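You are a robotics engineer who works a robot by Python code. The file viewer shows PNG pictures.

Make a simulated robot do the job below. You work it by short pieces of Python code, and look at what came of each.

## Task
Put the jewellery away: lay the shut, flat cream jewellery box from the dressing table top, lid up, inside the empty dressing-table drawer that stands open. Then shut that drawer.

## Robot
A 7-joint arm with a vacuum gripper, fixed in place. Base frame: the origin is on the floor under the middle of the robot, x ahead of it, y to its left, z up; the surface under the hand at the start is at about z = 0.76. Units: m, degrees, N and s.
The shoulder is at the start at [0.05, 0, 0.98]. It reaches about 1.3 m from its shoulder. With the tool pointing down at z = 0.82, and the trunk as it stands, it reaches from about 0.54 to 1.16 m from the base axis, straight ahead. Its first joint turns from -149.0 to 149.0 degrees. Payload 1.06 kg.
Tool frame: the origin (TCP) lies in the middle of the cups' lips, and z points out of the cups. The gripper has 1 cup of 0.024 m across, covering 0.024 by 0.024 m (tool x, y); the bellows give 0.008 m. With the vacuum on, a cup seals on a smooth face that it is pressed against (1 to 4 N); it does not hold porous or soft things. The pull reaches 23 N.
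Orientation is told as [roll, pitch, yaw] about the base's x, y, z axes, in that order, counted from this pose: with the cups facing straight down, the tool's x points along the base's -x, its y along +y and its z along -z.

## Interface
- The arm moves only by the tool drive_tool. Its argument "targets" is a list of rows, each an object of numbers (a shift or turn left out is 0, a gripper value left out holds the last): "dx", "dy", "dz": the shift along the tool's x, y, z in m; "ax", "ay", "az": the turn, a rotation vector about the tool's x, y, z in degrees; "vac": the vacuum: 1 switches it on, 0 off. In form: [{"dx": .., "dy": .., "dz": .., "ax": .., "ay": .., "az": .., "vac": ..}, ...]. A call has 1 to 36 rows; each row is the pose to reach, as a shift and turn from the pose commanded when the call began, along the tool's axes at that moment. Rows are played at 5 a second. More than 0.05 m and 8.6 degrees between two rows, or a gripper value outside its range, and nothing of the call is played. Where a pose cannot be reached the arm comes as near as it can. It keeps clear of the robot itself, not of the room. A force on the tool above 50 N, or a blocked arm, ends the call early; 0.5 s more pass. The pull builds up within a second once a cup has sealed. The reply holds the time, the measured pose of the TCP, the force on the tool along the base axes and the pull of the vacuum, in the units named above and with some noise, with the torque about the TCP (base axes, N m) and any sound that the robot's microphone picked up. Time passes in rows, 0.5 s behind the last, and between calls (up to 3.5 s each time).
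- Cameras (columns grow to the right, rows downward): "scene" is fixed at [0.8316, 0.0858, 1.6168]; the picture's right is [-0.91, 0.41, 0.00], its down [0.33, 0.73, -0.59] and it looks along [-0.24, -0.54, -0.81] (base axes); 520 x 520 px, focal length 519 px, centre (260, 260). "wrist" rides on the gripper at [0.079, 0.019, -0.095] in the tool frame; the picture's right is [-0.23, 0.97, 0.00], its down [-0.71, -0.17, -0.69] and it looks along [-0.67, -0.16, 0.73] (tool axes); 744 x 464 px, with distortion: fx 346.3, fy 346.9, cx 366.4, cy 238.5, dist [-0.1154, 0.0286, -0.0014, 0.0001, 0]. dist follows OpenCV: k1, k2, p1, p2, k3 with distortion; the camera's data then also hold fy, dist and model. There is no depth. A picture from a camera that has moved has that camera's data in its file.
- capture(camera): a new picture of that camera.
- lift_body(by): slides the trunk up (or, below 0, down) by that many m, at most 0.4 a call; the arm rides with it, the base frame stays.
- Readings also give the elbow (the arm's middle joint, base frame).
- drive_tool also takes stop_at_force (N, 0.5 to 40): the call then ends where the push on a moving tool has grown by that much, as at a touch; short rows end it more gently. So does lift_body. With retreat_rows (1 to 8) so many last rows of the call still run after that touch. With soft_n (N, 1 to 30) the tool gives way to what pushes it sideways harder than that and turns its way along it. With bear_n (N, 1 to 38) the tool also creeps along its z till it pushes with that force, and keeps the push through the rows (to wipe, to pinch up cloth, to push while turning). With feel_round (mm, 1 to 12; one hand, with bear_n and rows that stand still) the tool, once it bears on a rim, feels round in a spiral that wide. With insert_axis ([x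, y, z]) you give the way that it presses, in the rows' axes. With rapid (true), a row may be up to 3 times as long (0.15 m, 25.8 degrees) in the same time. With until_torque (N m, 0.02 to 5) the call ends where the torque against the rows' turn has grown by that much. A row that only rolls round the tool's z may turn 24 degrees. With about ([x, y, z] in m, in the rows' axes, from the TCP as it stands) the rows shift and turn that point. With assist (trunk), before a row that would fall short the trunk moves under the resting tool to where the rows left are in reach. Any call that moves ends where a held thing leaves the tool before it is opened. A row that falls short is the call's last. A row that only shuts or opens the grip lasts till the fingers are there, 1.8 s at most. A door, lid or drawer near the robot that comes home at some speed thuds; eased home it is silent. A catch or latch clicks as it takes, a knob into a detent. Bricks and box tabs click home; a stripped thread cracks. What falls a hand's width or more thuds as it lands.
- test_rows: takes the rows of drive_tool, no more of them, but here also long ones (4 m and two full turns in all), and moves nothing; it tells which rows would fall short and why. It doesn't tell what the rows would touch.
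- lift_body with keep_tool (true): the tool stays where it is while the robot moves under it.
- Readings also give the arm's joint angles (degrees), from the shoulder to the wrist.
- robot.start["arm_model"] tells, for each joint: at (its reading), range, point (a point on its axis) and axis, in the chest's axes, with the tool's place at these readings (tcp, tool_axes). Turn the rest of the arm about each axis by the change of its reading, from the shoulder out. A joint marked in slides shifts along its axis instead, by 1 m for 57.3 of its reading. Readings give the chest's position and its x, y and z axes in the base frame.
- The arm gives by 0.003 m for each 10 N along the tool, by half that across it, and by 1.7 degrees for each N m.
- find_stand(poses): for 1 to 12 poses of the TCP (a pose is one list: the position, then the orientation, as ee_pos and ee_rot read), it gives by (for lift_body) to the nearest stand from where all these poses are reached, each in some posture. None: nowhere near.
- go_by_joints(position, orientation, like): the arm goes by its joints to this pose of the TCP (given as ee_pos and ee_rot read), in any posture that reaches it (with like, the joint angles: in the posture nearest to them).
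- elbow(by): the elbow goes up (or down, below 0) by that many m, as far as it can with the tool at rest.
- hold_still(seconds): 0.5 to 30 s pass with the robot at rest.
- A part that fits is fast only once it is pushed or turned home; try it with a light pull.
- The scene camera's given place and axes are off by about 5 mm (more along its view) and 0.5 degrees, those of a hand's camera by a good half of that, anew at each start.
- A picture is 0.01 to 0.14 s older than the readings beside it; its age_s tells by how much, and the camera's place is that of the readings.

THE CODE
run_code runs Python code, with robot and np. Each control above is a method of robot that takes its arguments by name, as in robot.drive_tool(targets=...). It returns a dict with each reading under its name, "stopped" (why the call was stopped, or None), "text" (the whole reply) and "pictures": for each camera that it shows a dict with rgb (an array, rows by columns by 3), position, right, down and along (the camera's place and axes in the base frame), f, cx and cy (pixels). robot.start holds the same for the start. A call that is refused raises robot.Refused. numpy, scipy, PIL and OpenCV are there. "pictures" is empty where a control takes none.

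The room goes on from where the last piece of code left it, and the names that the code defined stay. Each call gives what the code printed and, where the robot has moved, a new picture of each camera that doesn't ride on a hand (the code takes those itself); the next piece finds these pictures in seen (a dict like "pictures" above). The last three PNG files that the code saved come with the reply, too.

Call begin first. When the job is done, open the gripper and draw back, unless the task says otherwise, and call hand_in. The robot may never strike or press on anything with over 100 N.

Request:
begin()

```text
The code runs in /workdir/runs/start0.
time: 0.0
ee_pos: [0.1484, -0.5545, 0.986]
ee_rot: [0.0, 0.0, -0.1]
wrist_force: [0.3, -0.4, 0.1]
torque: [0.01, 0.0, 0.04]
pull: 0.1
joint angles: [79.9, 109.5, 3.4, 3.4, 0.0, -109.5, -79.8]
elbow: [0.1336, -0.4628, 1.1475]
trunk travel left (down, up): [-0.475, 0.235]
chest position: [0.0001, -0.0008, 0.9798]
chest axes: [[1.0, -0.0004, 0.0001], [0.0004, 1.0, 0.0], [-0.0001, 0.0, 1.0]]
at 0 s; pictures: scene
```

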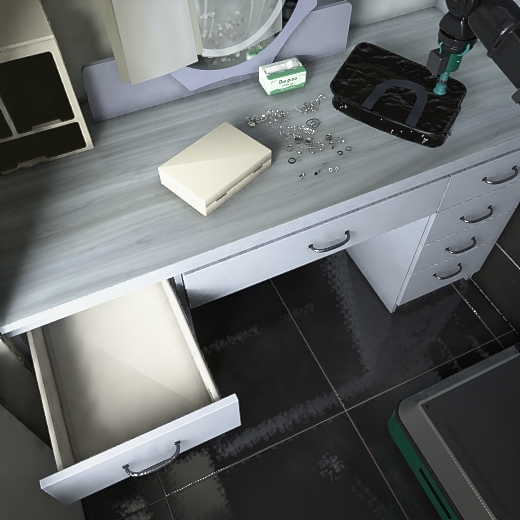

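```python
import numpy as np, cv2
from PIL import Image
s=robot.start
for k,v in s.items():
    if k!='pictures': print(k, v)
for k,v in s['pictures'].items():
    print(k,{a:b for a,b in v.items() if a!='rgb'})
w=robot.capture(camera='wrist')
print(w['text'])
p=w['pictures']['wrist']
print({a:b for a,b in p.items() if a!='rgb'})
Image.fromarray(p['rgb']).save('w0.png')
Image.fromarray(s['pictures']['scene']['rgb']).resize((1560,1560),Image.LANCZOS).save('s0.png')
```

```text
stopped None
text time: 0.0
ee_pos: [0.1484, -0.5545, 0.986]
ee_rot: [0.0, 0.0, -0.1]
wrist_force: [0.3, -0.4, 0.1]
torque: [0.01, 0.0, 0.04]
pull: 0.1
joint angles: [79.9, 109.5, 3.4, 3.4, 0.0, -109.5, -79.8]
elbow: [0.1336, -0.4628, 1.1475]
trunk travel left (down, up): [-0.475, 0.235]
chest position: [0.0001, -0.0008, 0.9798]
chest axes: [[1.0, -0.0004, 0.0001], [0.0004, 1.0, 0.0], [-0.0001, 0.0, 1.0]]
time 0.0
ee_pos [0.1484, -0.5545, 0.986]
ee_rot [0.0, 0.0, -0.1]
wrist_force [0.3, -0.4, 0.1]
torque [0.01, 0.0, 0.04]
pull 0.1
joint angles [79.9, 109.5, 3.4, 3.4, 0.0, -109.5, -79.8]
elbow [0.1336, -0.4628, 1.1475]
trunk travel left (down, up) [-0.475, 0.235]
chest position [0.0001, -0.0008, 0.9798]
chest axes [[1.0, -0.0004, 0.0001], [0.0004, 1.0, 0.0], [-0.0001, 0.0, 1.0]]
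arm_model {'at': [79.87, 109.46, 3.38, 3.38, 0.0, -109.46, -79.84], 'range': [[-147.0, 147.0], [38.0, 138.0], [0.0, 18.0], [0.0, 18.0], [-164.0, 164.0], [-115.0, 115.0], [-172.0, 172.0]], 'point': [[0.0501, 0.0, -0.1299], [0.0501, 0.0, 0.0001], [0.1196, -0.3889, 0.1397], [0.1327, -0.4623, 0.166], [0.1327, -0.4623, 0.166], [0.1493, -0.5551, 0.1994], [0.1493, -0.5551, 0.1344]], 'axis': [[-0.0001, 0.0, -1.0], [-0.9844, -0.1759, 0.0001], [0.1659, -0.9282, 0.3332], [0.1659, -0.9282, 0.3332], [0.1659, -0.9282, 0.3332], [-0.9844, -0.176, 0.0], [0.0, -0.0001, -1.0]], 'slides': [False, False, True, True, False, False, False], 'tcp': [0.1493, -0.5551, 0.0064], 'tool_axes': [[-1.0, 0.0005, 0.0], [0.0005, 1.0, -0.0001], [0.0, -0.0001, -1.0]]}
scene {'position': array([0.8316, 0.0858, 1.6168]), 'right': array([-0.9112,  0.4119,  0.    ]), 'down': array([ 0.3318,  0.734 , -0.5925]), 'along': array([-0.2441, -0.5399, -0.8055]), 'f': 518.7, 'cx': 260.0, 'cy': 260.0, 'age_s': 0.078}
wrist {'position': array([ 0.0701, -0.536 ,  1.0811]), 'right': array([2.359e-01, 9.717e-01, 7.000e-04]), 'down': array([ 0.7076, -0.1722,  0.6854]), 'along': array([ 0.6661, -0.1612, -0.7282]), 'f': 346.3, 'cx': 366.4, 'cy': 238.5, 'fy': 346.9, 'dist': array([-1.154e-01,  2.860e-02, -1.400e-03,  1.000e-04,  0.000e+00]), 'model': 'radial', 'age_s': 0.082}
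taken
{'position': array([ 0.0701, -0.536 ,  1.0811]), 'right': array([2.359e-01, 9.717e-01, 7.000e-04]), 'down': array([ 0.7076, -0.1722,  0.6854]), 'along': array([ 0.6661, -0.1612, -0.7282]), 'f': 346.3, 'cx': 366.4, 'cy': 238.5, 'fy': 346.9, 'dist': array([-1.154e-01,  2.860e-02, -1.400e-03,  1.000e-04,  0.000e+00]), 'model': 'radial', 'age_s': 0.082}
at 0 s; pictures: w0.png, s0.png
```

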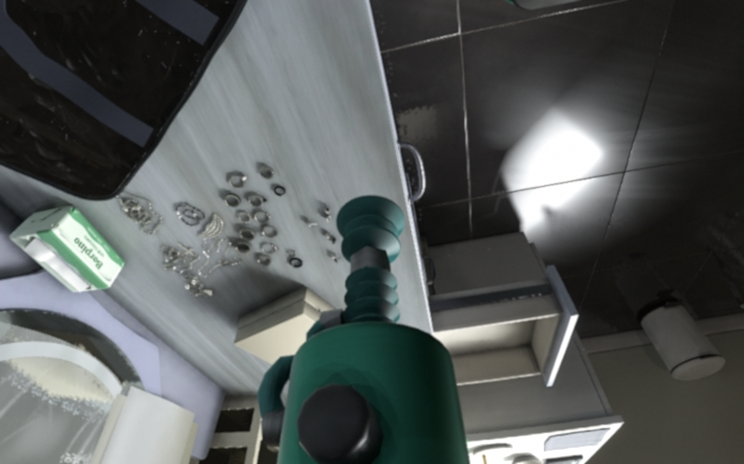

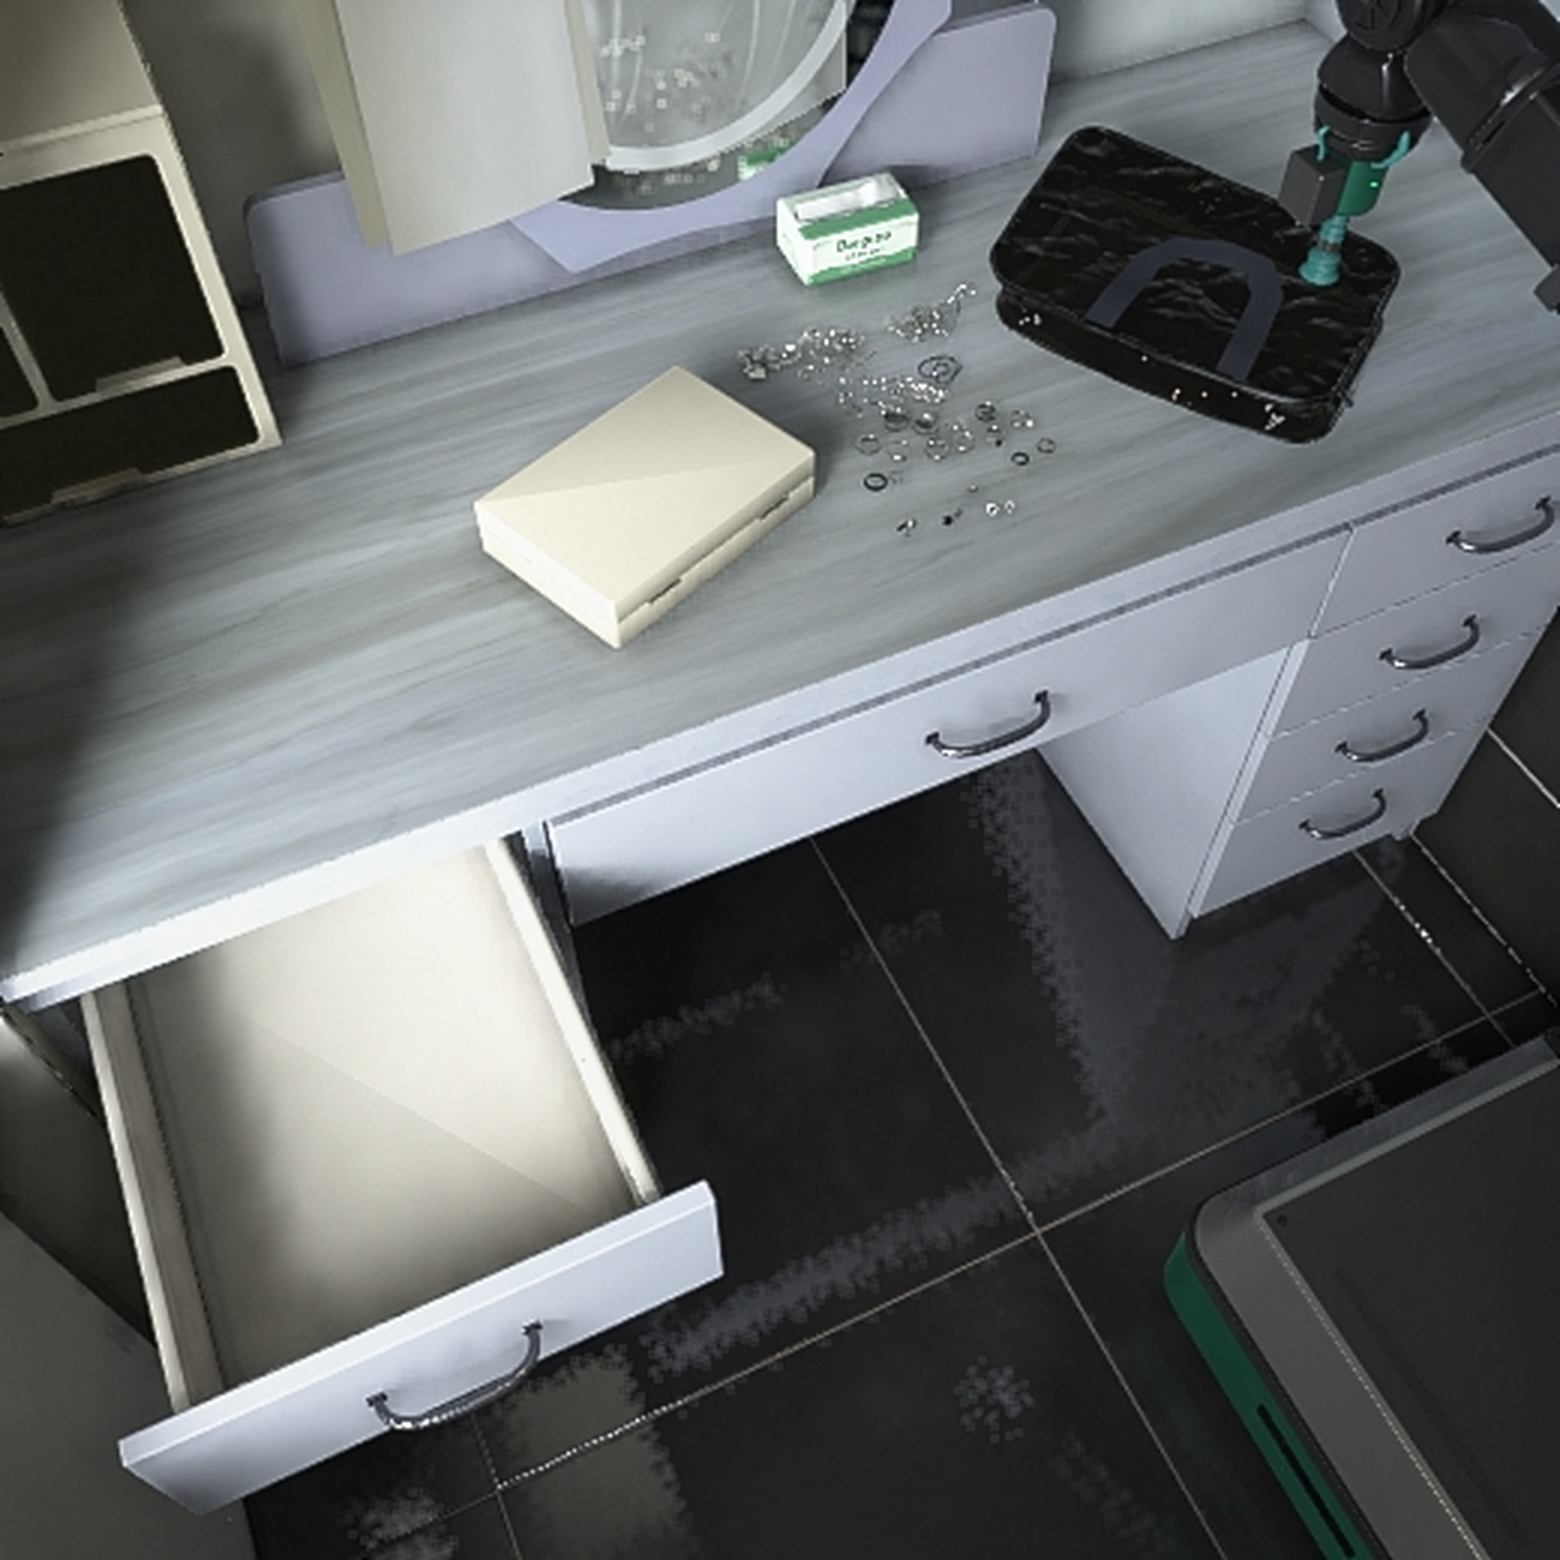

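```python
from scipy.spatial.transform import Rotation as Rot
np.set_printoptions(precision=4,suppress=True)
SC=s['pictures']['scene']
def ray(c,u,v):
    if 'dist' in c:
        K=np.array([[c['f'],0,c['cx']],[0,c['fy'],c['cy']],[0,0,1]])
        x,y=cv2.undistortPointsIter(np.array([[[u,v]]],float),K,np.array(c['dist']),None,None,(3,100,1e-9))[0,0]
    else:
        x=(u-c['cx'])/c['f']; y=(v-c['cy'])/c['f']
    d=x*c['right']+y*c['down']+c['along']
    return d/np.linalg.norm(d)
def bp(c,u,v,z):
    d=ray(c,u,v); t=(z-c['position'][2])/d[2]; return c['position']+t*d
def proj(c,P):
    q=np.array(P)-c['position']; x=q@c['right']/(q@c['along']); y=q@c['down']/(q@c['along'])
    if 'dist' in c:
        k1,k2,p1,p2,k3=c['dist']; r2=x*x+y*y; f=1+k1*r2+k2*r2*r2
        x,y=x*f+2*p1*x*y+p2*(r2+2*x*x), y*f+p1*(r2+2*y*y)+2*p2*x*y
        return np.array([c['f']*x+c['cx'],c['fy']*y+c['cy']])
    return np.array([c['f']*x+c['cx'],c['f']*y+c['cy']])
def tri(obs):
    A=np.zeros((3,3));b=np.zeros(3)
    for c,u,v in obs:
        d=ray(c,u,v);M=np.eye(3)-np.outer(d,d);A+=M;b+=M@c['position']
    P=np.linalg.solve(A,b)
    return P,[proj(c,P)-[u,v] for c,u,v in obs]
def S(u,v,z): return bp(SC,u/3-1/3,v/3-1/3,z)
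print('box bottom', S(617,648,.76),S(484,550,.76),S(815,494,.76))
for z in (.79,.80,.81):
    print(z,[S(*q,z) for q in [(615,603),(474,503),(677,366),(815,450)]])
print('table edge',S(0,980,.76),S(780,712,.76),S(1560,415,.76))
for z in (.70,.72,.74):
    print('drawer front top',z,S(120,1441,z),S(706,1181,z), 'sides',S(495,842,z),S(650,1200,z),S(88,995,z),S(180,1408,z))
print('tcp',proj(SC,s['ee_pos'])*3+1)
W0=p
print(tri([(SC,815/3,450/3),(W0,305,288)]))
print(tri([(SC,677/3,366/3),(W0,237,319)]))
print(tri([(SC,706/3,1181/3),(W0,578,315)]))
print(tri([(SC,120/3,1441/3),(W0,551,386)]))
```

```text
box bottom [ 0.6313 -0.6475  0.76  ] [ 0.689  -0.7829  0.76  ] [ 0.4314 -0.7341  0.76  ]
0.79 [array([ 0.6244, -0.6626,  0.79  ]), array([ 0.6855, -0.8032,  0.79  ]), array([ 0.4847, -0.8887,  0.79  ]), array([ 0.4245, -0.7502,  0.79  ])]
0.8 [array([ 0.6269, -0.6536,  0.8   ]), array([ 0.6873, -0.7925,  0.8   ]), array([ 0.4889, -0.877 ,  0.8   ]), array([ 0.4294, -0.7401,  0.8   ])]
0.81 [array([ 0.6294, -0.6445,  0.81  ]), array([ 0.6891, -0.7817,  0.81  ]), array([ 0.4931, -0.8652,  0.81  ]), array([ 0.4343, -0.73  ,  0.81  ])]
table edge [ 1.0802 -0.5488  0.76  ] [ 0.5477 -0.5439  0.76  ] [-0.1695 -0.5655  0.76  ]
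drawer front top 0.7 [ 1.0777 -0.2643  0.7   ] [ 0.7216 -0.2694  0.7   ] sides [ 0.7612 -0.5634  0.7   ] [ 0.7575 -0.2723  0.7   ] [ 1.0459 -0.5575  0.7   ] [ 1.0436 -0.2682  0.7   ]
drawer front top 0.72 [ 1.0723 -0.2567  0.72  ] [ 0.724  -0.2616  0.72  ] sides [ 0.7628 -0.5492  0.72  ] [ 0.7591 -0.2645  0.72  ] [ 1.0412 -0.5435  0.72  ] [ 1.039  -0.2605  0.72  ]
drawer front top 0.74 [ 1.067 -0.249  0.74 ] [ 0.7264 -0.2539  0.74  ] sides [ 0.7643 -0.5351  0.74  ] [ 0.7607 -0.2567  0.74  ] [ 1.0365 -0.5295  0.74  ] [ 1.0344 -0.2528  0.74  ]
tcp [1328.0601  288.64  ]
(array([ 0.4256, -0.7242,  0.7881]), [array([3.9539, 7.3441]), array([-9.5017,  9.9847])])
(array([ 0.4855, -0.8681,  0.7809]), [array([2.7404, 7.7017]), array([-8.7406,  8.7942])])
(array([ 0.72  , -0.2613,  0.7074]), [array([2.0701, 1.5932]), array([-1.9365,  1.5089])])
(array([ 1.0752, -0.2601,  0.7047]), [array([0.6918, 0.7292]), array([-0.4645,  0.4447])])
at 0 s; pictures: none, as the robot has not moved
```

```python
R0=np.diag([-1.,1,-1])
def Rof(rpy): return Rot.from_euler('xyz',rpy,degrees=True).as_matrix()@R0
cur={'r':s}
def state():
    r=cur['r']; return np.array(r['ee_pos'],float),Rof(r['ee_rot'])
def rows_to(pos,rpy=None,step=0.025,astep=5,ease=True,**extra):
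    p0,Ra=state(); Rb=Ra if rpy is None else Rof(rpy)
    d=Ra.T@(np.array(pos)-p0); rv=Rot.from_matrix(Ra.T@Rb).as_rotvec(degrees=True)
    k=1.5 if ease else 1
    n=int(max(1,np.ceil(k*np.linalg.norm(d)/step),np.ceil(k*np.linalg.norm(rv)/astep)))
    n=min(n,36)
    out=[]
    for i in range(1,n+1):
        t=i/n
        if ease: t=3*t*t-2*t**3
        out.append(dict(dx=float(d[0]*t),dy=float(d[1]*t),dz=float(d[2]*t),ax=float(rv[0]*t),ay=float(rv[1]*t),az=float(rv[2]*t),**extra))
    return out
def brief(r):
    print('t',r.get('time'),'pos',r.get('ee_pos'),'rot',r.get('ee_rot'),'F',r.get('wrist_force'),'T',r.get('torque'),'pull',r.get('pull'),'stop',r.get('stopped'))
def drive(rows,verbose=False,**kw):
    r=robot.drive_tool(targets=rows,**kw); cur['r']=r
    if verbose: print(r['text'])
    else: brief(r)
    return r
def go(pos,rpy=None,step=0.025,astep=5,ease=True,verbose=False,**kw):
    return drive(rows_to(pos,rpy,step,astep,ease),verbose=verbose,**kw)
def cap(cam,name=None,scale=1):
    c=robot.capture(camera=cam)['pictures'][cam]
    if name:
        im=Image.fromarray(c['rgb'])
        if scale!=1: im=im.resize((im.width*scale,im.height*scale),Image.LANCZOS)
        im.save(name)
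    return c
rows=rows_to([0.50,-0.60,0.99],[0,0,-60],step=0.04,astep=7)
print(robot.test_rows(targets=rows)['text'])
drive(rows,verbose=True)
W1=cap('wrist','w1.png',2)
```

```text
every row is in reach
time: 3.3
ee_pos: [0.5021, -0.5997, 0.9898]
ee_rot: [0.1, 0.1, -60.1]
wrist_force: [0.1, 0.5, 0.6]
torque: [0.0, 0.03, 0.03]
pull: 0.0
joint angles: [53.0, 105.1, 8.5, 8.5, 0.2, -105.2, 7.1]
elbow: [0.4433, -0.524, 1.156]
joints allow a turn about the tool's z of: [160.0, -180.0]
trunk travel left (down, up): [-0.475, 0.235]
chest position: [0.0002, -0.0009, 0.9798]
chest axes: [[1.0, 0.0, 0.0], [0.0, 1.0, 0.0001], [0.0, -0.0001, 1.0]]
at 3 s; pictures: scene, w1.png
```

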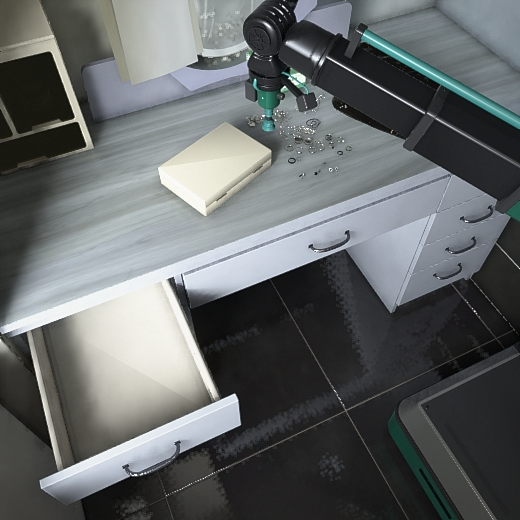

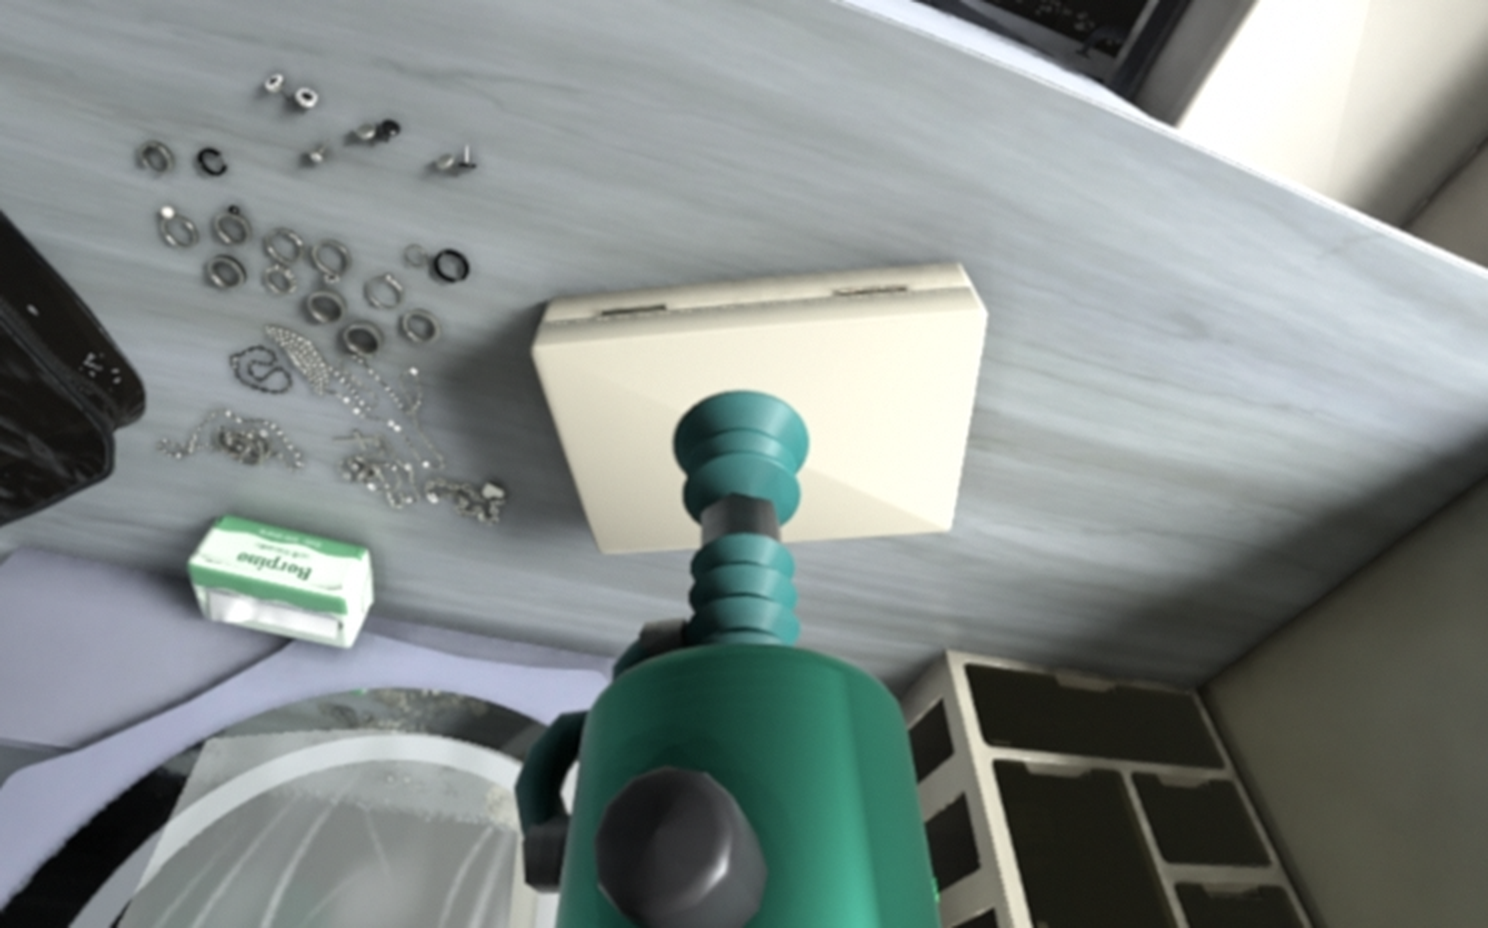

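```python
def h(u,v,k=2): return (u+.5)/k-.5,(v+.5)/k-.5
pairs={'FR':((615,603),(988,312)),'BR':((474,503),(951,531)),'BL':((677,366),(602,554)),'FL':((815,450),(531,349)),'FRb':((617,648),(961,263)),'FLb':((815,494),(549,300))}
for k,(a,b) in pairs.items():
    print(k,tri([(SC,*h(*a,3)),(W1,*h(*b))]), bp(W1,*h(*b),0.805 if len(k)==2 else .76))
rows=rows_to([0.86,-0.36,0.95],[0,0,-76],step=0.04,astep=7)
print(robot.test_rows(targets=rows)['text'])
drive(rows,verbose=True)
W2=cap('wrist','w2.png',2)
```

```text
FR (array([ 0.6307, -0.6366,  0.8168]), [array([0.5041, 0.4935]), array([0.2682, 1.6605])]) [ 0.6363 -0.6403  0.805 ]
BR (array([ 0.6892, -0.7773,  0.8104]), [array([0.5378, 1.1128]), array([-0.1608,  2.2606])]) [ 0.6915 -0.7787  0.805 ]
BL (array([ 0.4926, -0.8641,  0.8054]), [array([0.4593, 1.7481]), array([-0.7629,  3.3198])]) [ 0.4926 -0.858   0.805 ]
FL (array([ 0.4427, -0.7053,  0.8303]), [array([1.4798, 0.9516]), array([2.0493, 4.0954])]) [ 0.4367 -0.7194  0.805 ]
FRb (array([ 0.6322, -0.638 ,  0.7677]), [array([0.9278, 0.7804]), array([0.5935, 2.6071])]) [ 0.6339 -0.6384  0.76  ]
FLb (array([ 0.4421, -0.7048,  0.7871]), [array([1.4293, 0.6884]), array([2.0523, 3.31  ])]) [ 0.4362 -0.7182  0.76  ]
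every row is in reach
time: 7.2
ee_pos: [0.8573, -0.3594, 0.9495]
ee_rot: [-0.2, -0.3, -75.8]
wrist_force: [0.0, 0.1, -0.3]
torque: [-0.01, -0.01, 0.01]
pull: 0.0
joint angles: [23.9, 100.4, 12.0, 12.0, -0.4, -100.4, 51.8]
elbow: [0.7665, -0.3184, 1.1228]
joints allow a turn about the tool's z of: [120.0, -220.0]
trunk travel left (down, up): [-0.475, 0.235]
chest position: [0.0002, -0.0008, 0.9798]
chest axes: [[1.0, 0.0, 0.0], [0.0, 1.0, 0.0], [0.0, 0.0, 1.0]]
at 7 s; pictures: scene, w2.png
```

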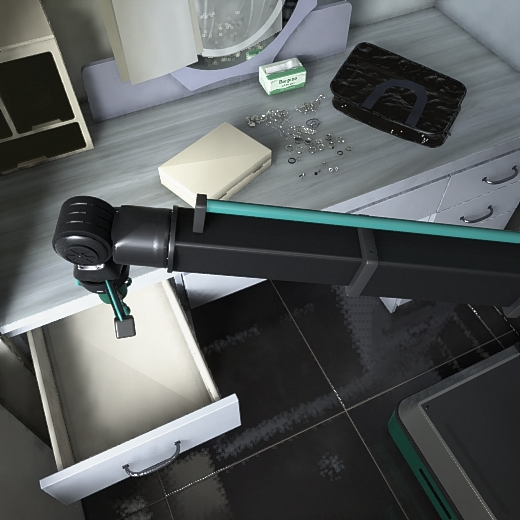

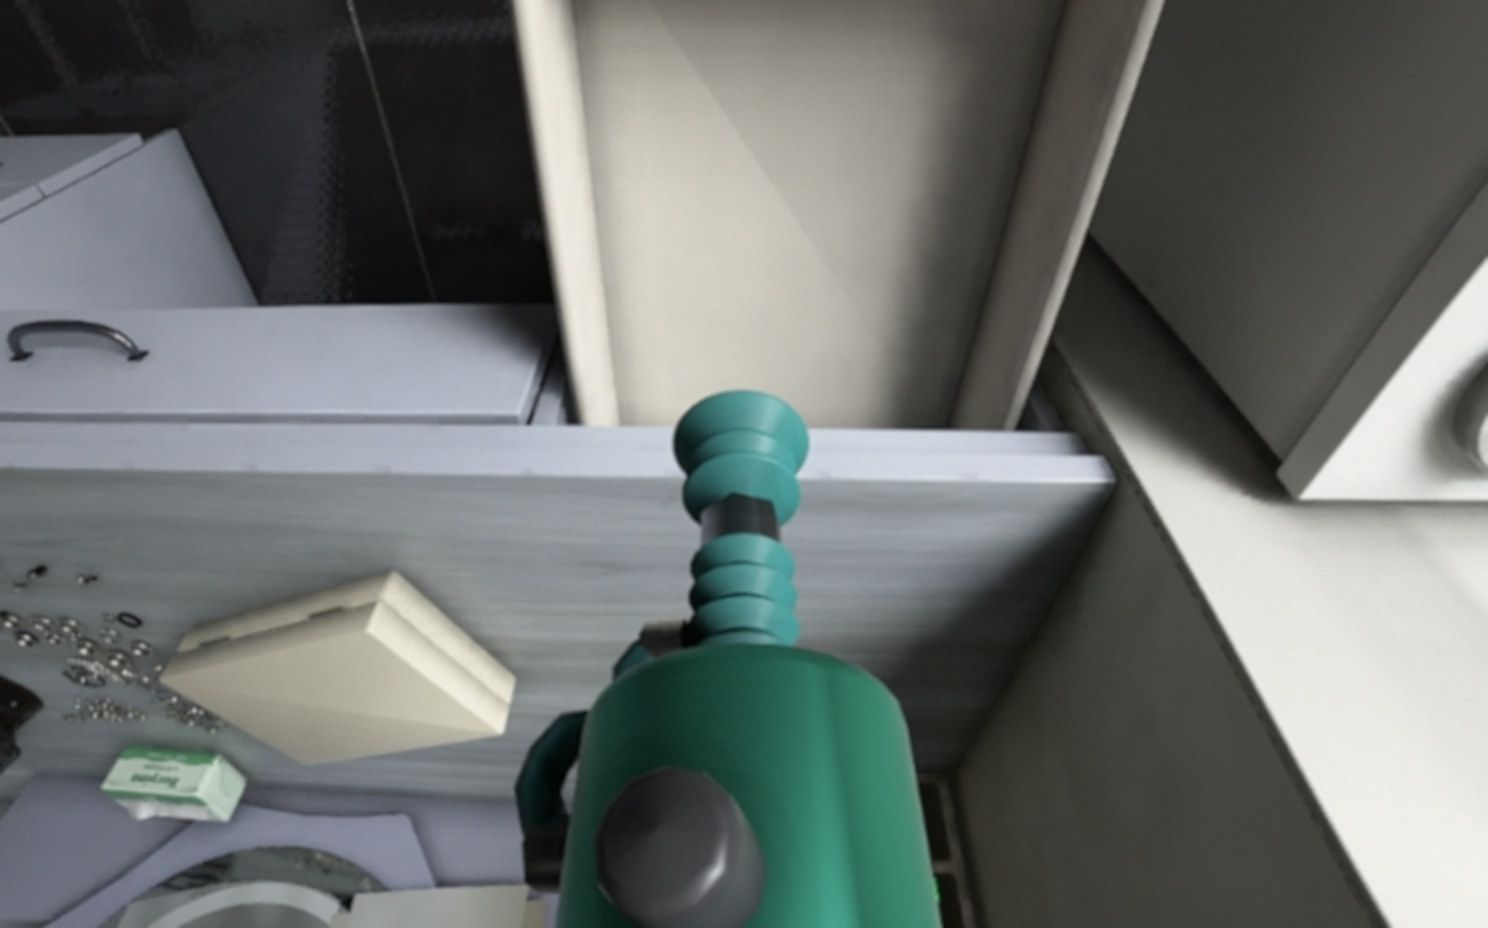

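```python
p2={'FR':(368,632),'BR':(503,735),'BL':(305,765),'FL':(160,674),'FRb':(394,571)}
for k,b in p2.items():
    print(k,tri([(W1,*h(*pairs[k][1])),(W2,*h(*b))]))
    print(k,tri([(SC,*h(*pairs[k][0],3)),(W1,*h(*pairs[k][1])),(W2,*h(*b))])[0])
print('table corner',bp(W2,*h(1116,482),.76),bp(W2,*h(500,476),.76),bp(W2,*h(0,467),.76))
go([0.86,-0.17,0.95],[0,0,-76],step=0.04)
W3=cap('wrist','w3.png',2)
```

```text
FR (array([ 0.633 , -0.6372,  0.8081]), [array([-0.5082, -1.9855]), array([0.7897, 1.2883])])
FR [ 0.6317 -0.6386  0.8103]
BR (array([ 0.6875, -0.7739,  0.8079]), [array([-0.4456, -1.4821]), array([0.4408, 1.1482])])
BR [ 0.6882 -0.7769  0.8085]
BL (array([ 0.4914, -0.8518,  0.8076]), [array([-0.451 , -1.7426]), array([0.5153, 1.1861])])
BL [ 0.4915 -0.8579  0.8076]
FL (array([ 0.4345, -0.718 ,  0.8015]), [array([-1.3162, -3.709 ]), array([1.608 , 1.9891])])
FL [ 0.4344 -0.7217  0.8048]
FRb (array([ 0.6331, -0.6372,  0.759 ]), [array([-0.4136, -1.6941]), array([0.7523, 1.1092])])
FRb [ 0.6326 -0.639   0.7615]
table corner [ 1.084  -0.5455  0.76  ] [ 0.7269 -0.5449  0.76  ] [ 0.4036 -0.5422  0.76  ]
t 9.1 pos [0.8607, -0.1687, 0.9496] rot [0.1, -0.2, -75.7] F [-0.2, 0.0, -0.2] T [0.03, -0.04, 0.01] pull 0.1 stop None
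at 9 s; pictures: scene, w3.png
```

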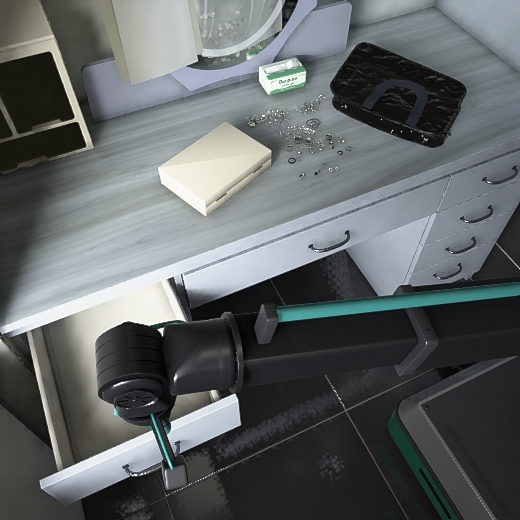

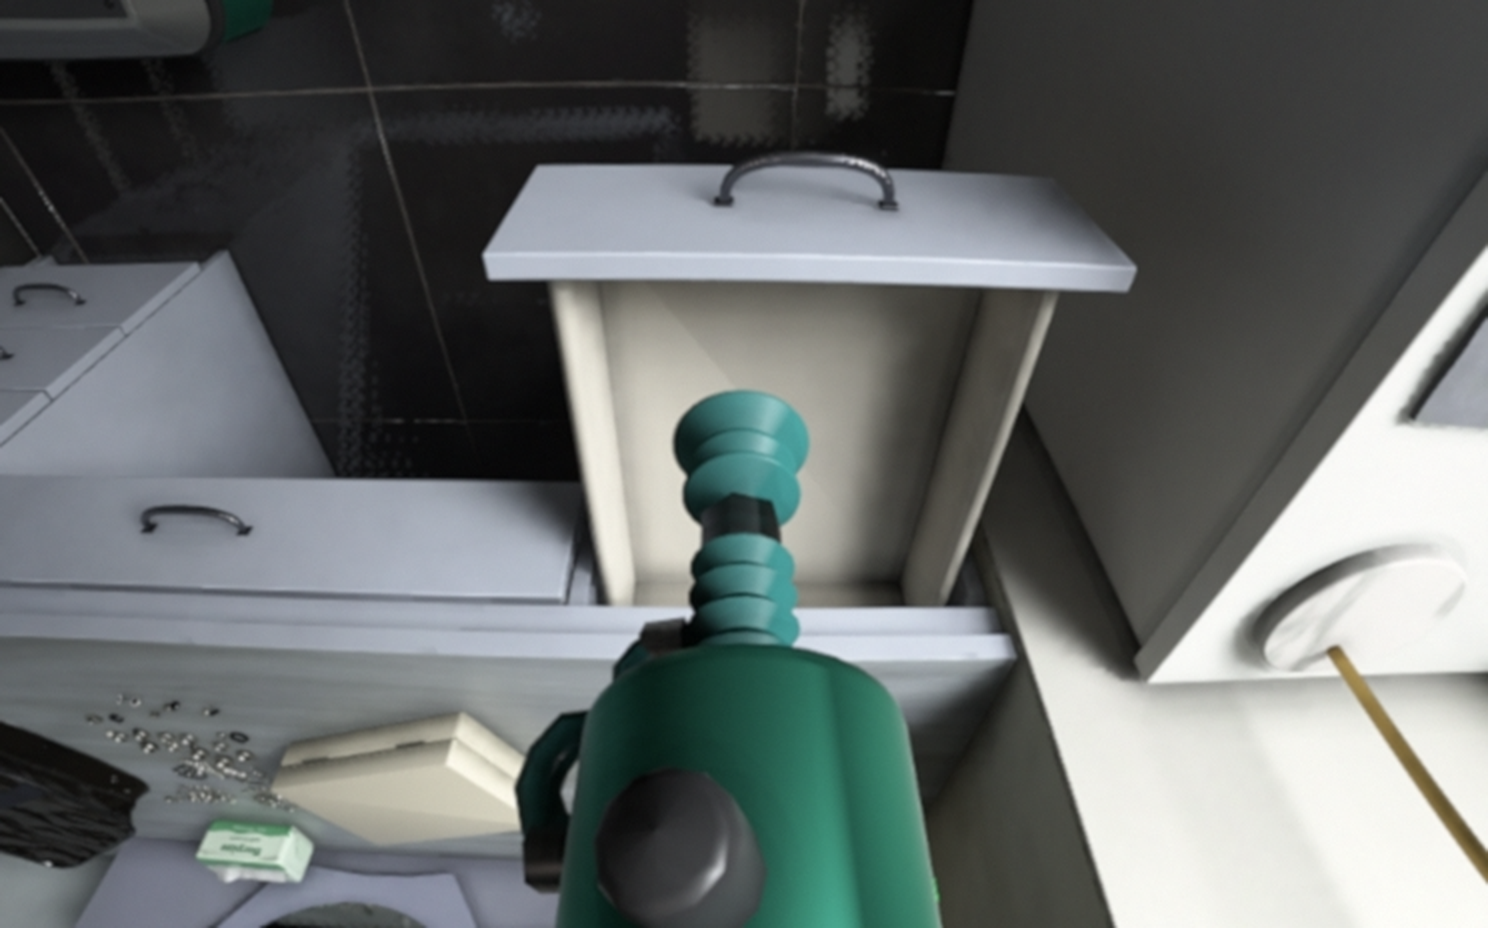

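```python
T=lambda a,b: tri([(SC,*h(*a,3)),(W3,*h(*b))])
print('front top outer L',T((716,1198),(483,255)))
print('front top inner L',T((706,1181),(488,279)))
print('front top outer R',T((124,1466),(1136,268)))
print('front top inner R',T((120,1441),(1129,292)))
print('front bot L',T((722,1273),(538,165)))
print('front bot R',T((203,1514),(1054,178)))
print('handle L',T((532,1329),(723,202)))
print('handle R',T((377,1402),(888,206)))
print('mid handle',T((932,738),(243,531)),T((1042,695),(149,529)))
print('mid drawer top R',T((553,825),(563,598)), tri([(W2,*h(518,416)),(W3,*h(563,598))]))
# lines along y: intersect planes from scene and wrist
def plane(c,a,b,k):
    n=np.cross(ray(c,*h(*a,k)),ray(c,*h(*b,k))); return n/np.linalg.norm(n)
def line_pt(c1,a,b,k1,c2,q,k2):
    n=plane(c1,a,b,k1); d=ray(c2,*h(*q,k2)); t=n@(c1['position']-c2['position'])/(n@d); return c2['position']+t*d
for z in (.67,.68,.69,.70):
    print(z,'L rim',bp(W3,*h(551,283),z),bp(W3,*h(608,603),z),bp(W2,*h(513,0),z),'R rim',bp(W3,*h(1059,293),z),bp(W3,*h(948,605),z),bp(W2,*h(1165,0),z))
for z in (.58,.6,.62):
    print(z,'floor',bp(W3,*h(598,283),z),bp(W3,*h(635,582),z),bp(W3,*h(985,290),z),bp(W3,*h(902,584),z), S(228,1385,z),S(128,985,z))
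Image.fromarray(W3['rgb'][60:330,220:590]).resize((1480,1080),Image.LANCZOS).save('c.png')
```

```text
front top outer L (array([ 0.7154, -0.2676,  0.6657]), [array([0.7502, 0.8211]), array([0.7809, 1.6419])])
front top inner L (array([ 0.7179, -0.2786,  0.6729]), [array([0.5362, 0.488 ]), array([0.5897, 1.0024])])
front top outer R (array([ 1.0751, -0.2451,  0.7116]), [array([0.0073, 0.4937]), array([-0.3235,  0.6471])])
front top inner R (array([ 1.0736, -0.2571,  0.7161]), [array([-0.0294,  0.634 ]), array([-0.4555,  0.8052])])
front bot L (array([ 0.7156, -0.2681,  0.5168]), [array([0.8692, 1.8615]), array([0.3784, 2.9208])])
front bot R (array([ 1.065 , -0.2362,  0.6067]), [array([0.1554, 0.6946]), array([-0.2252,  0.9564])])
handle L (array([ 0.853 , -0.2934,  0.5118]), [array([-0.6563, -0.0983]), array([-0.7772, -0.5357])])
handle R (array([ 0.9457, -0.2346,  0.6694]), [array([-0.0526,  0.876 ]), array([-0.6015,  1.193 ])])
mid handle (array([ 0.3988, -0.5644,  0.6225]), [array([1.8737, 1.2436]), array([2.0312, 2.0819])]) (array([ 0.2946, -0.5673,  0.6209]), [array([1.8901, 1.4501]), array([2.0897, 2.3051])])
mid drawer top R (array([ 0.7165, -0.5757,  0.6784]), [array([-0.1799, -0.0228]), array([-0.227 , -0.1294])]) (array([ 0.723 , -0.5508,  0.6977]), [array([ 0.9437, -0.2183]), array([-0.6995,  0.1696])])
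0.67 L rim [ 0.7538 -0.2816  0.67  ] [ 0.7533 -0.5937  0.67  ] [ 0.7545 -0.3251  0.67  ] R rim [ 1.0596 -0.2825  0.67  ] [ 1.0615 -0.5952  0.67  ] [ 1.0613 -0.3169  0.67  ]
0.68 L rim [ 0.7566 -0.2764  0.68  ] [ 0.7561 -0.5801  0.68  ] [ 0.7573 -0.3238  0.68  ] R rim [ 1.0542 -0.2773  0.68  ] [ 1.0561 -0.5816  0.68  ] [ 1.0558 -0.3158  0.68  ]
0.69 L rim [ 0.7594 -0.2712  0.69  ] [ 0.759  -0.5666  0.69  ] [ 0.76   -0.3225  0.69  ] R rim [ 1.0488 -0.2721  0.69  ] [ 1.0506 -0.5679  0.69  ] [ 1.0504 -0.3147  0.69  ]
0.7 L rim [ 0.7622 -0.266   0.7   ] [ 0.7618 -0.553   0.7   ] [ 0.7628 -0.3212  0.7   ] R rim [ 1.0434 -0.2668  0.7   ] [ 1.0452 -0.5543  0.7   ] [ 1.0449 -0.3136  0.7   ]
0.58 floor [ 0.7634 -0.3286  0.58  ] [ 0.7616 -0.6776  0.58  ] [ 1.0502 -0.3292  0.58  ] [ 1.0504 -0.6791  0.58  ] [ 1.0404 -0.3161  0.58  ] [ 1.045 -0.638  0.58 ]
0.6 floor [ 0.7675 -0.3182  0.6   ] [ 0.7658 -0.6521  0.6   ] [ 1.0419 -0.3188  0.6   ] [ 1.0421 -0.6535  0.6   ] [ 1.0363 -0.3083  0.6   ] [ 1.0409 -0.624   0.6   ]
0.62 floor [ 0.7716 -0.3077  0.62  ] [ 0.77   -0.6266  0.62  ] [ 1.0336 -0.3084  0.62  ] [ 1.0337 -0.6279  0.62  ] [ 1.0323 -0.3006  0.62  ] [ 1.0368 -0.61    0.62  ]
at 9 s; pictures: c.png
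```

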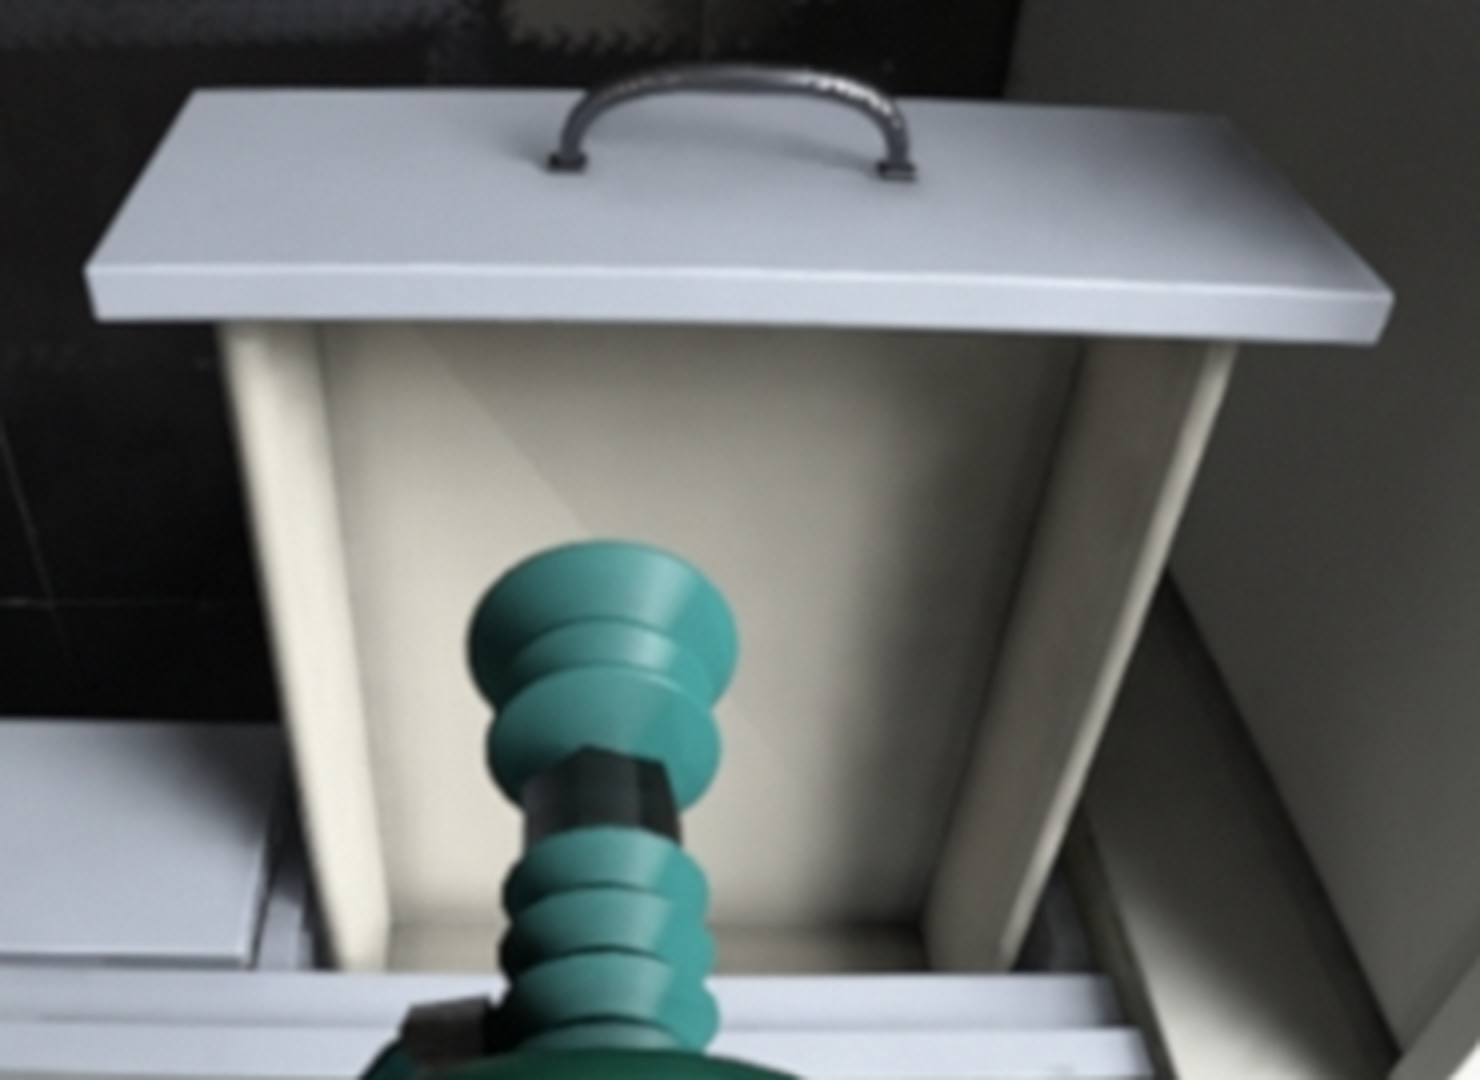

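```python
print(tri([(SC,*h(398,253,3)),(W0,193,412)]), tri([(SC,*h(593,184,3)),(W0,130,386)]))
print(tri([(SC,*h(593,184,3)),(W2,*h(353,893))]))
print(tri([(W0,578,315),(W3,*h(483,255))]),tri([(W0,551,386),(W3,*h(1136,268))]))
go([0.70,-0.45,0.97],[0,0,-65],step=0.04)
go([0.562,-0.68,0.92],[0,0,-53.6],step=0.03)
W4=cap('wrist','w4.png',2)
```

```text
(array([ 0.6647, -1.0378,  0.8485]), [array([0.3783, 1.9659]), array([-1.8004,  1.8675])]) (array([ 0.4954, -1.0354,  0.8685]), [array([0.1628, 1.5274]), array([-1.9103,  1.6818])])
(array([ 0.4864, -1.0381,  0.865 ]), [array([3.3208, 1.3804]), array([3.5365, 2.4626])])
(array([ 0.7283, -0.2511,  0.6992]), [array([ 0.6376, -0.4271]), array([0.8782, 1.2337])]) (array([ 1.0864, -0.2534,  0.6977]), [array([ 0.501 , -0.7389]), array([0.897, 2.1  ])])
t 12.2 pos [0.6978, -0.4508, 0.9686] rot [0.3, 0.5, -65.1] F [0.4, 0.3, 0.9] T [0.0, 0.0, 0.03] pull 0.0 stop None
t 15.3 pos [0.5616, -0.6792, 0.9221] rot [-0.3, -0.1, -53.9] F [0.5, -0.5, -0.1] T [0.05, -0.03, -0.01] pull 0.1 stop None
at 15 s; pictures: scene, w4.png
```

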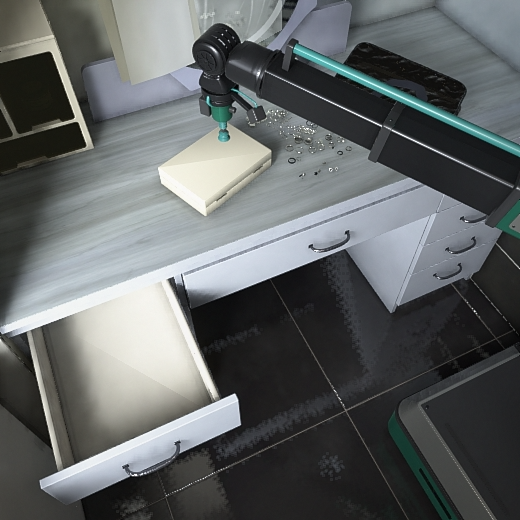

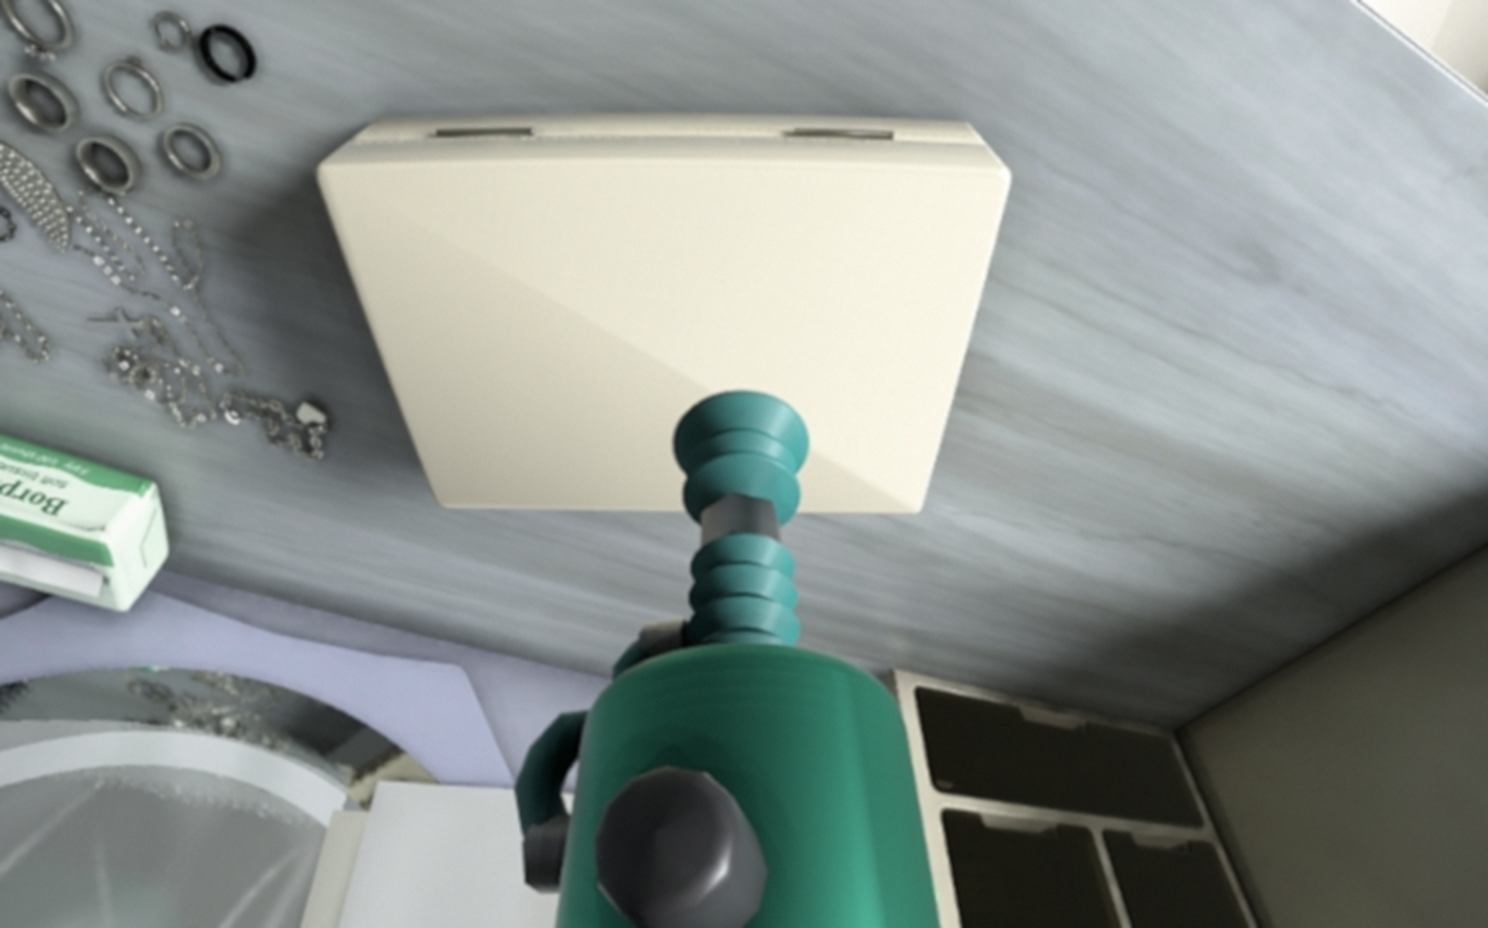

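```python
p4={'FR':(1012,177),'BR':(921,513),'BL':(441,507),'FL':(317,170)}
C=[]
for k,b in p4.items():
    P=bp(W4,*h(*b),0.807); C.append(P)
    print(k,P,tri([(W4,*h(*b)),(W2,*h(*p2[k]))])[0],tri([(W4,*h(*b)),(W1,*h(*pairs[k][1]))])[0])
C=np.array(C); ctr=C.mean(0); L=(C[0]-C[3]+C[1]-C[2])/2; Wd=(C[0]-C[1]+C[3]-C[2])/2
print(ctr,np.linalg.norm(L),np.degrees(np.arctan2(L[1],L[0])),np.linalg.norm(Wd),np.degrees(np.arctan2(Wd[1],Wd[0])))
go([ctr[0],ctr[1],0.83],[0,0,-53.6],step=0.02)
r=robot.hold_still(seconds=1.5); cur['r']=r; brief(r)
W5=cap('wrist','w5.png',2)
```

```text
FR [ 0.6338 -0.6387  0.807 ] [ 0.6326 -0.6376  0.8072] [ 0.6328 -0.638   0.8103]
BR [ 0.6882 -0.7743  0.807 ] [ 0.6872 -0.7732  0.8072] [ 0.676  -0.7606  0.8243]
BL [ 0.4913 -0.8531  0.807 ] [ 0.4906 -0.8521  0.8064] [ 0.4922 -0.8472  0.813 ]
FL [ 0.4367 -0.7163  0.807 ] [ 0.4317 -0.7192  0.7987] [ 0.4377 -0.7152  0.8101]
[ 0.5625 -0.7456  0.807 ] 0.2119691923940411 21.651913024424253 0.14669340750643894 111.78276367386636
t 17.7 pos [0.5622, -0.7433, 0.8299] rot [0.2, 0.2, -53.4] F [0.1, -0.1, 0.2] T [0.02, 0.0, 0.03] pull 0.0 stop None
t 19.2 pos [0.5623, -0.7431, 0.8301] rot [0.2, 0.2, -53.4] F [0.5, 0.3, 0.4] T [0.0, 0.0, -0.03] pull 0.0 stop None
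at 19 s; pictures: scene, w5.png
```

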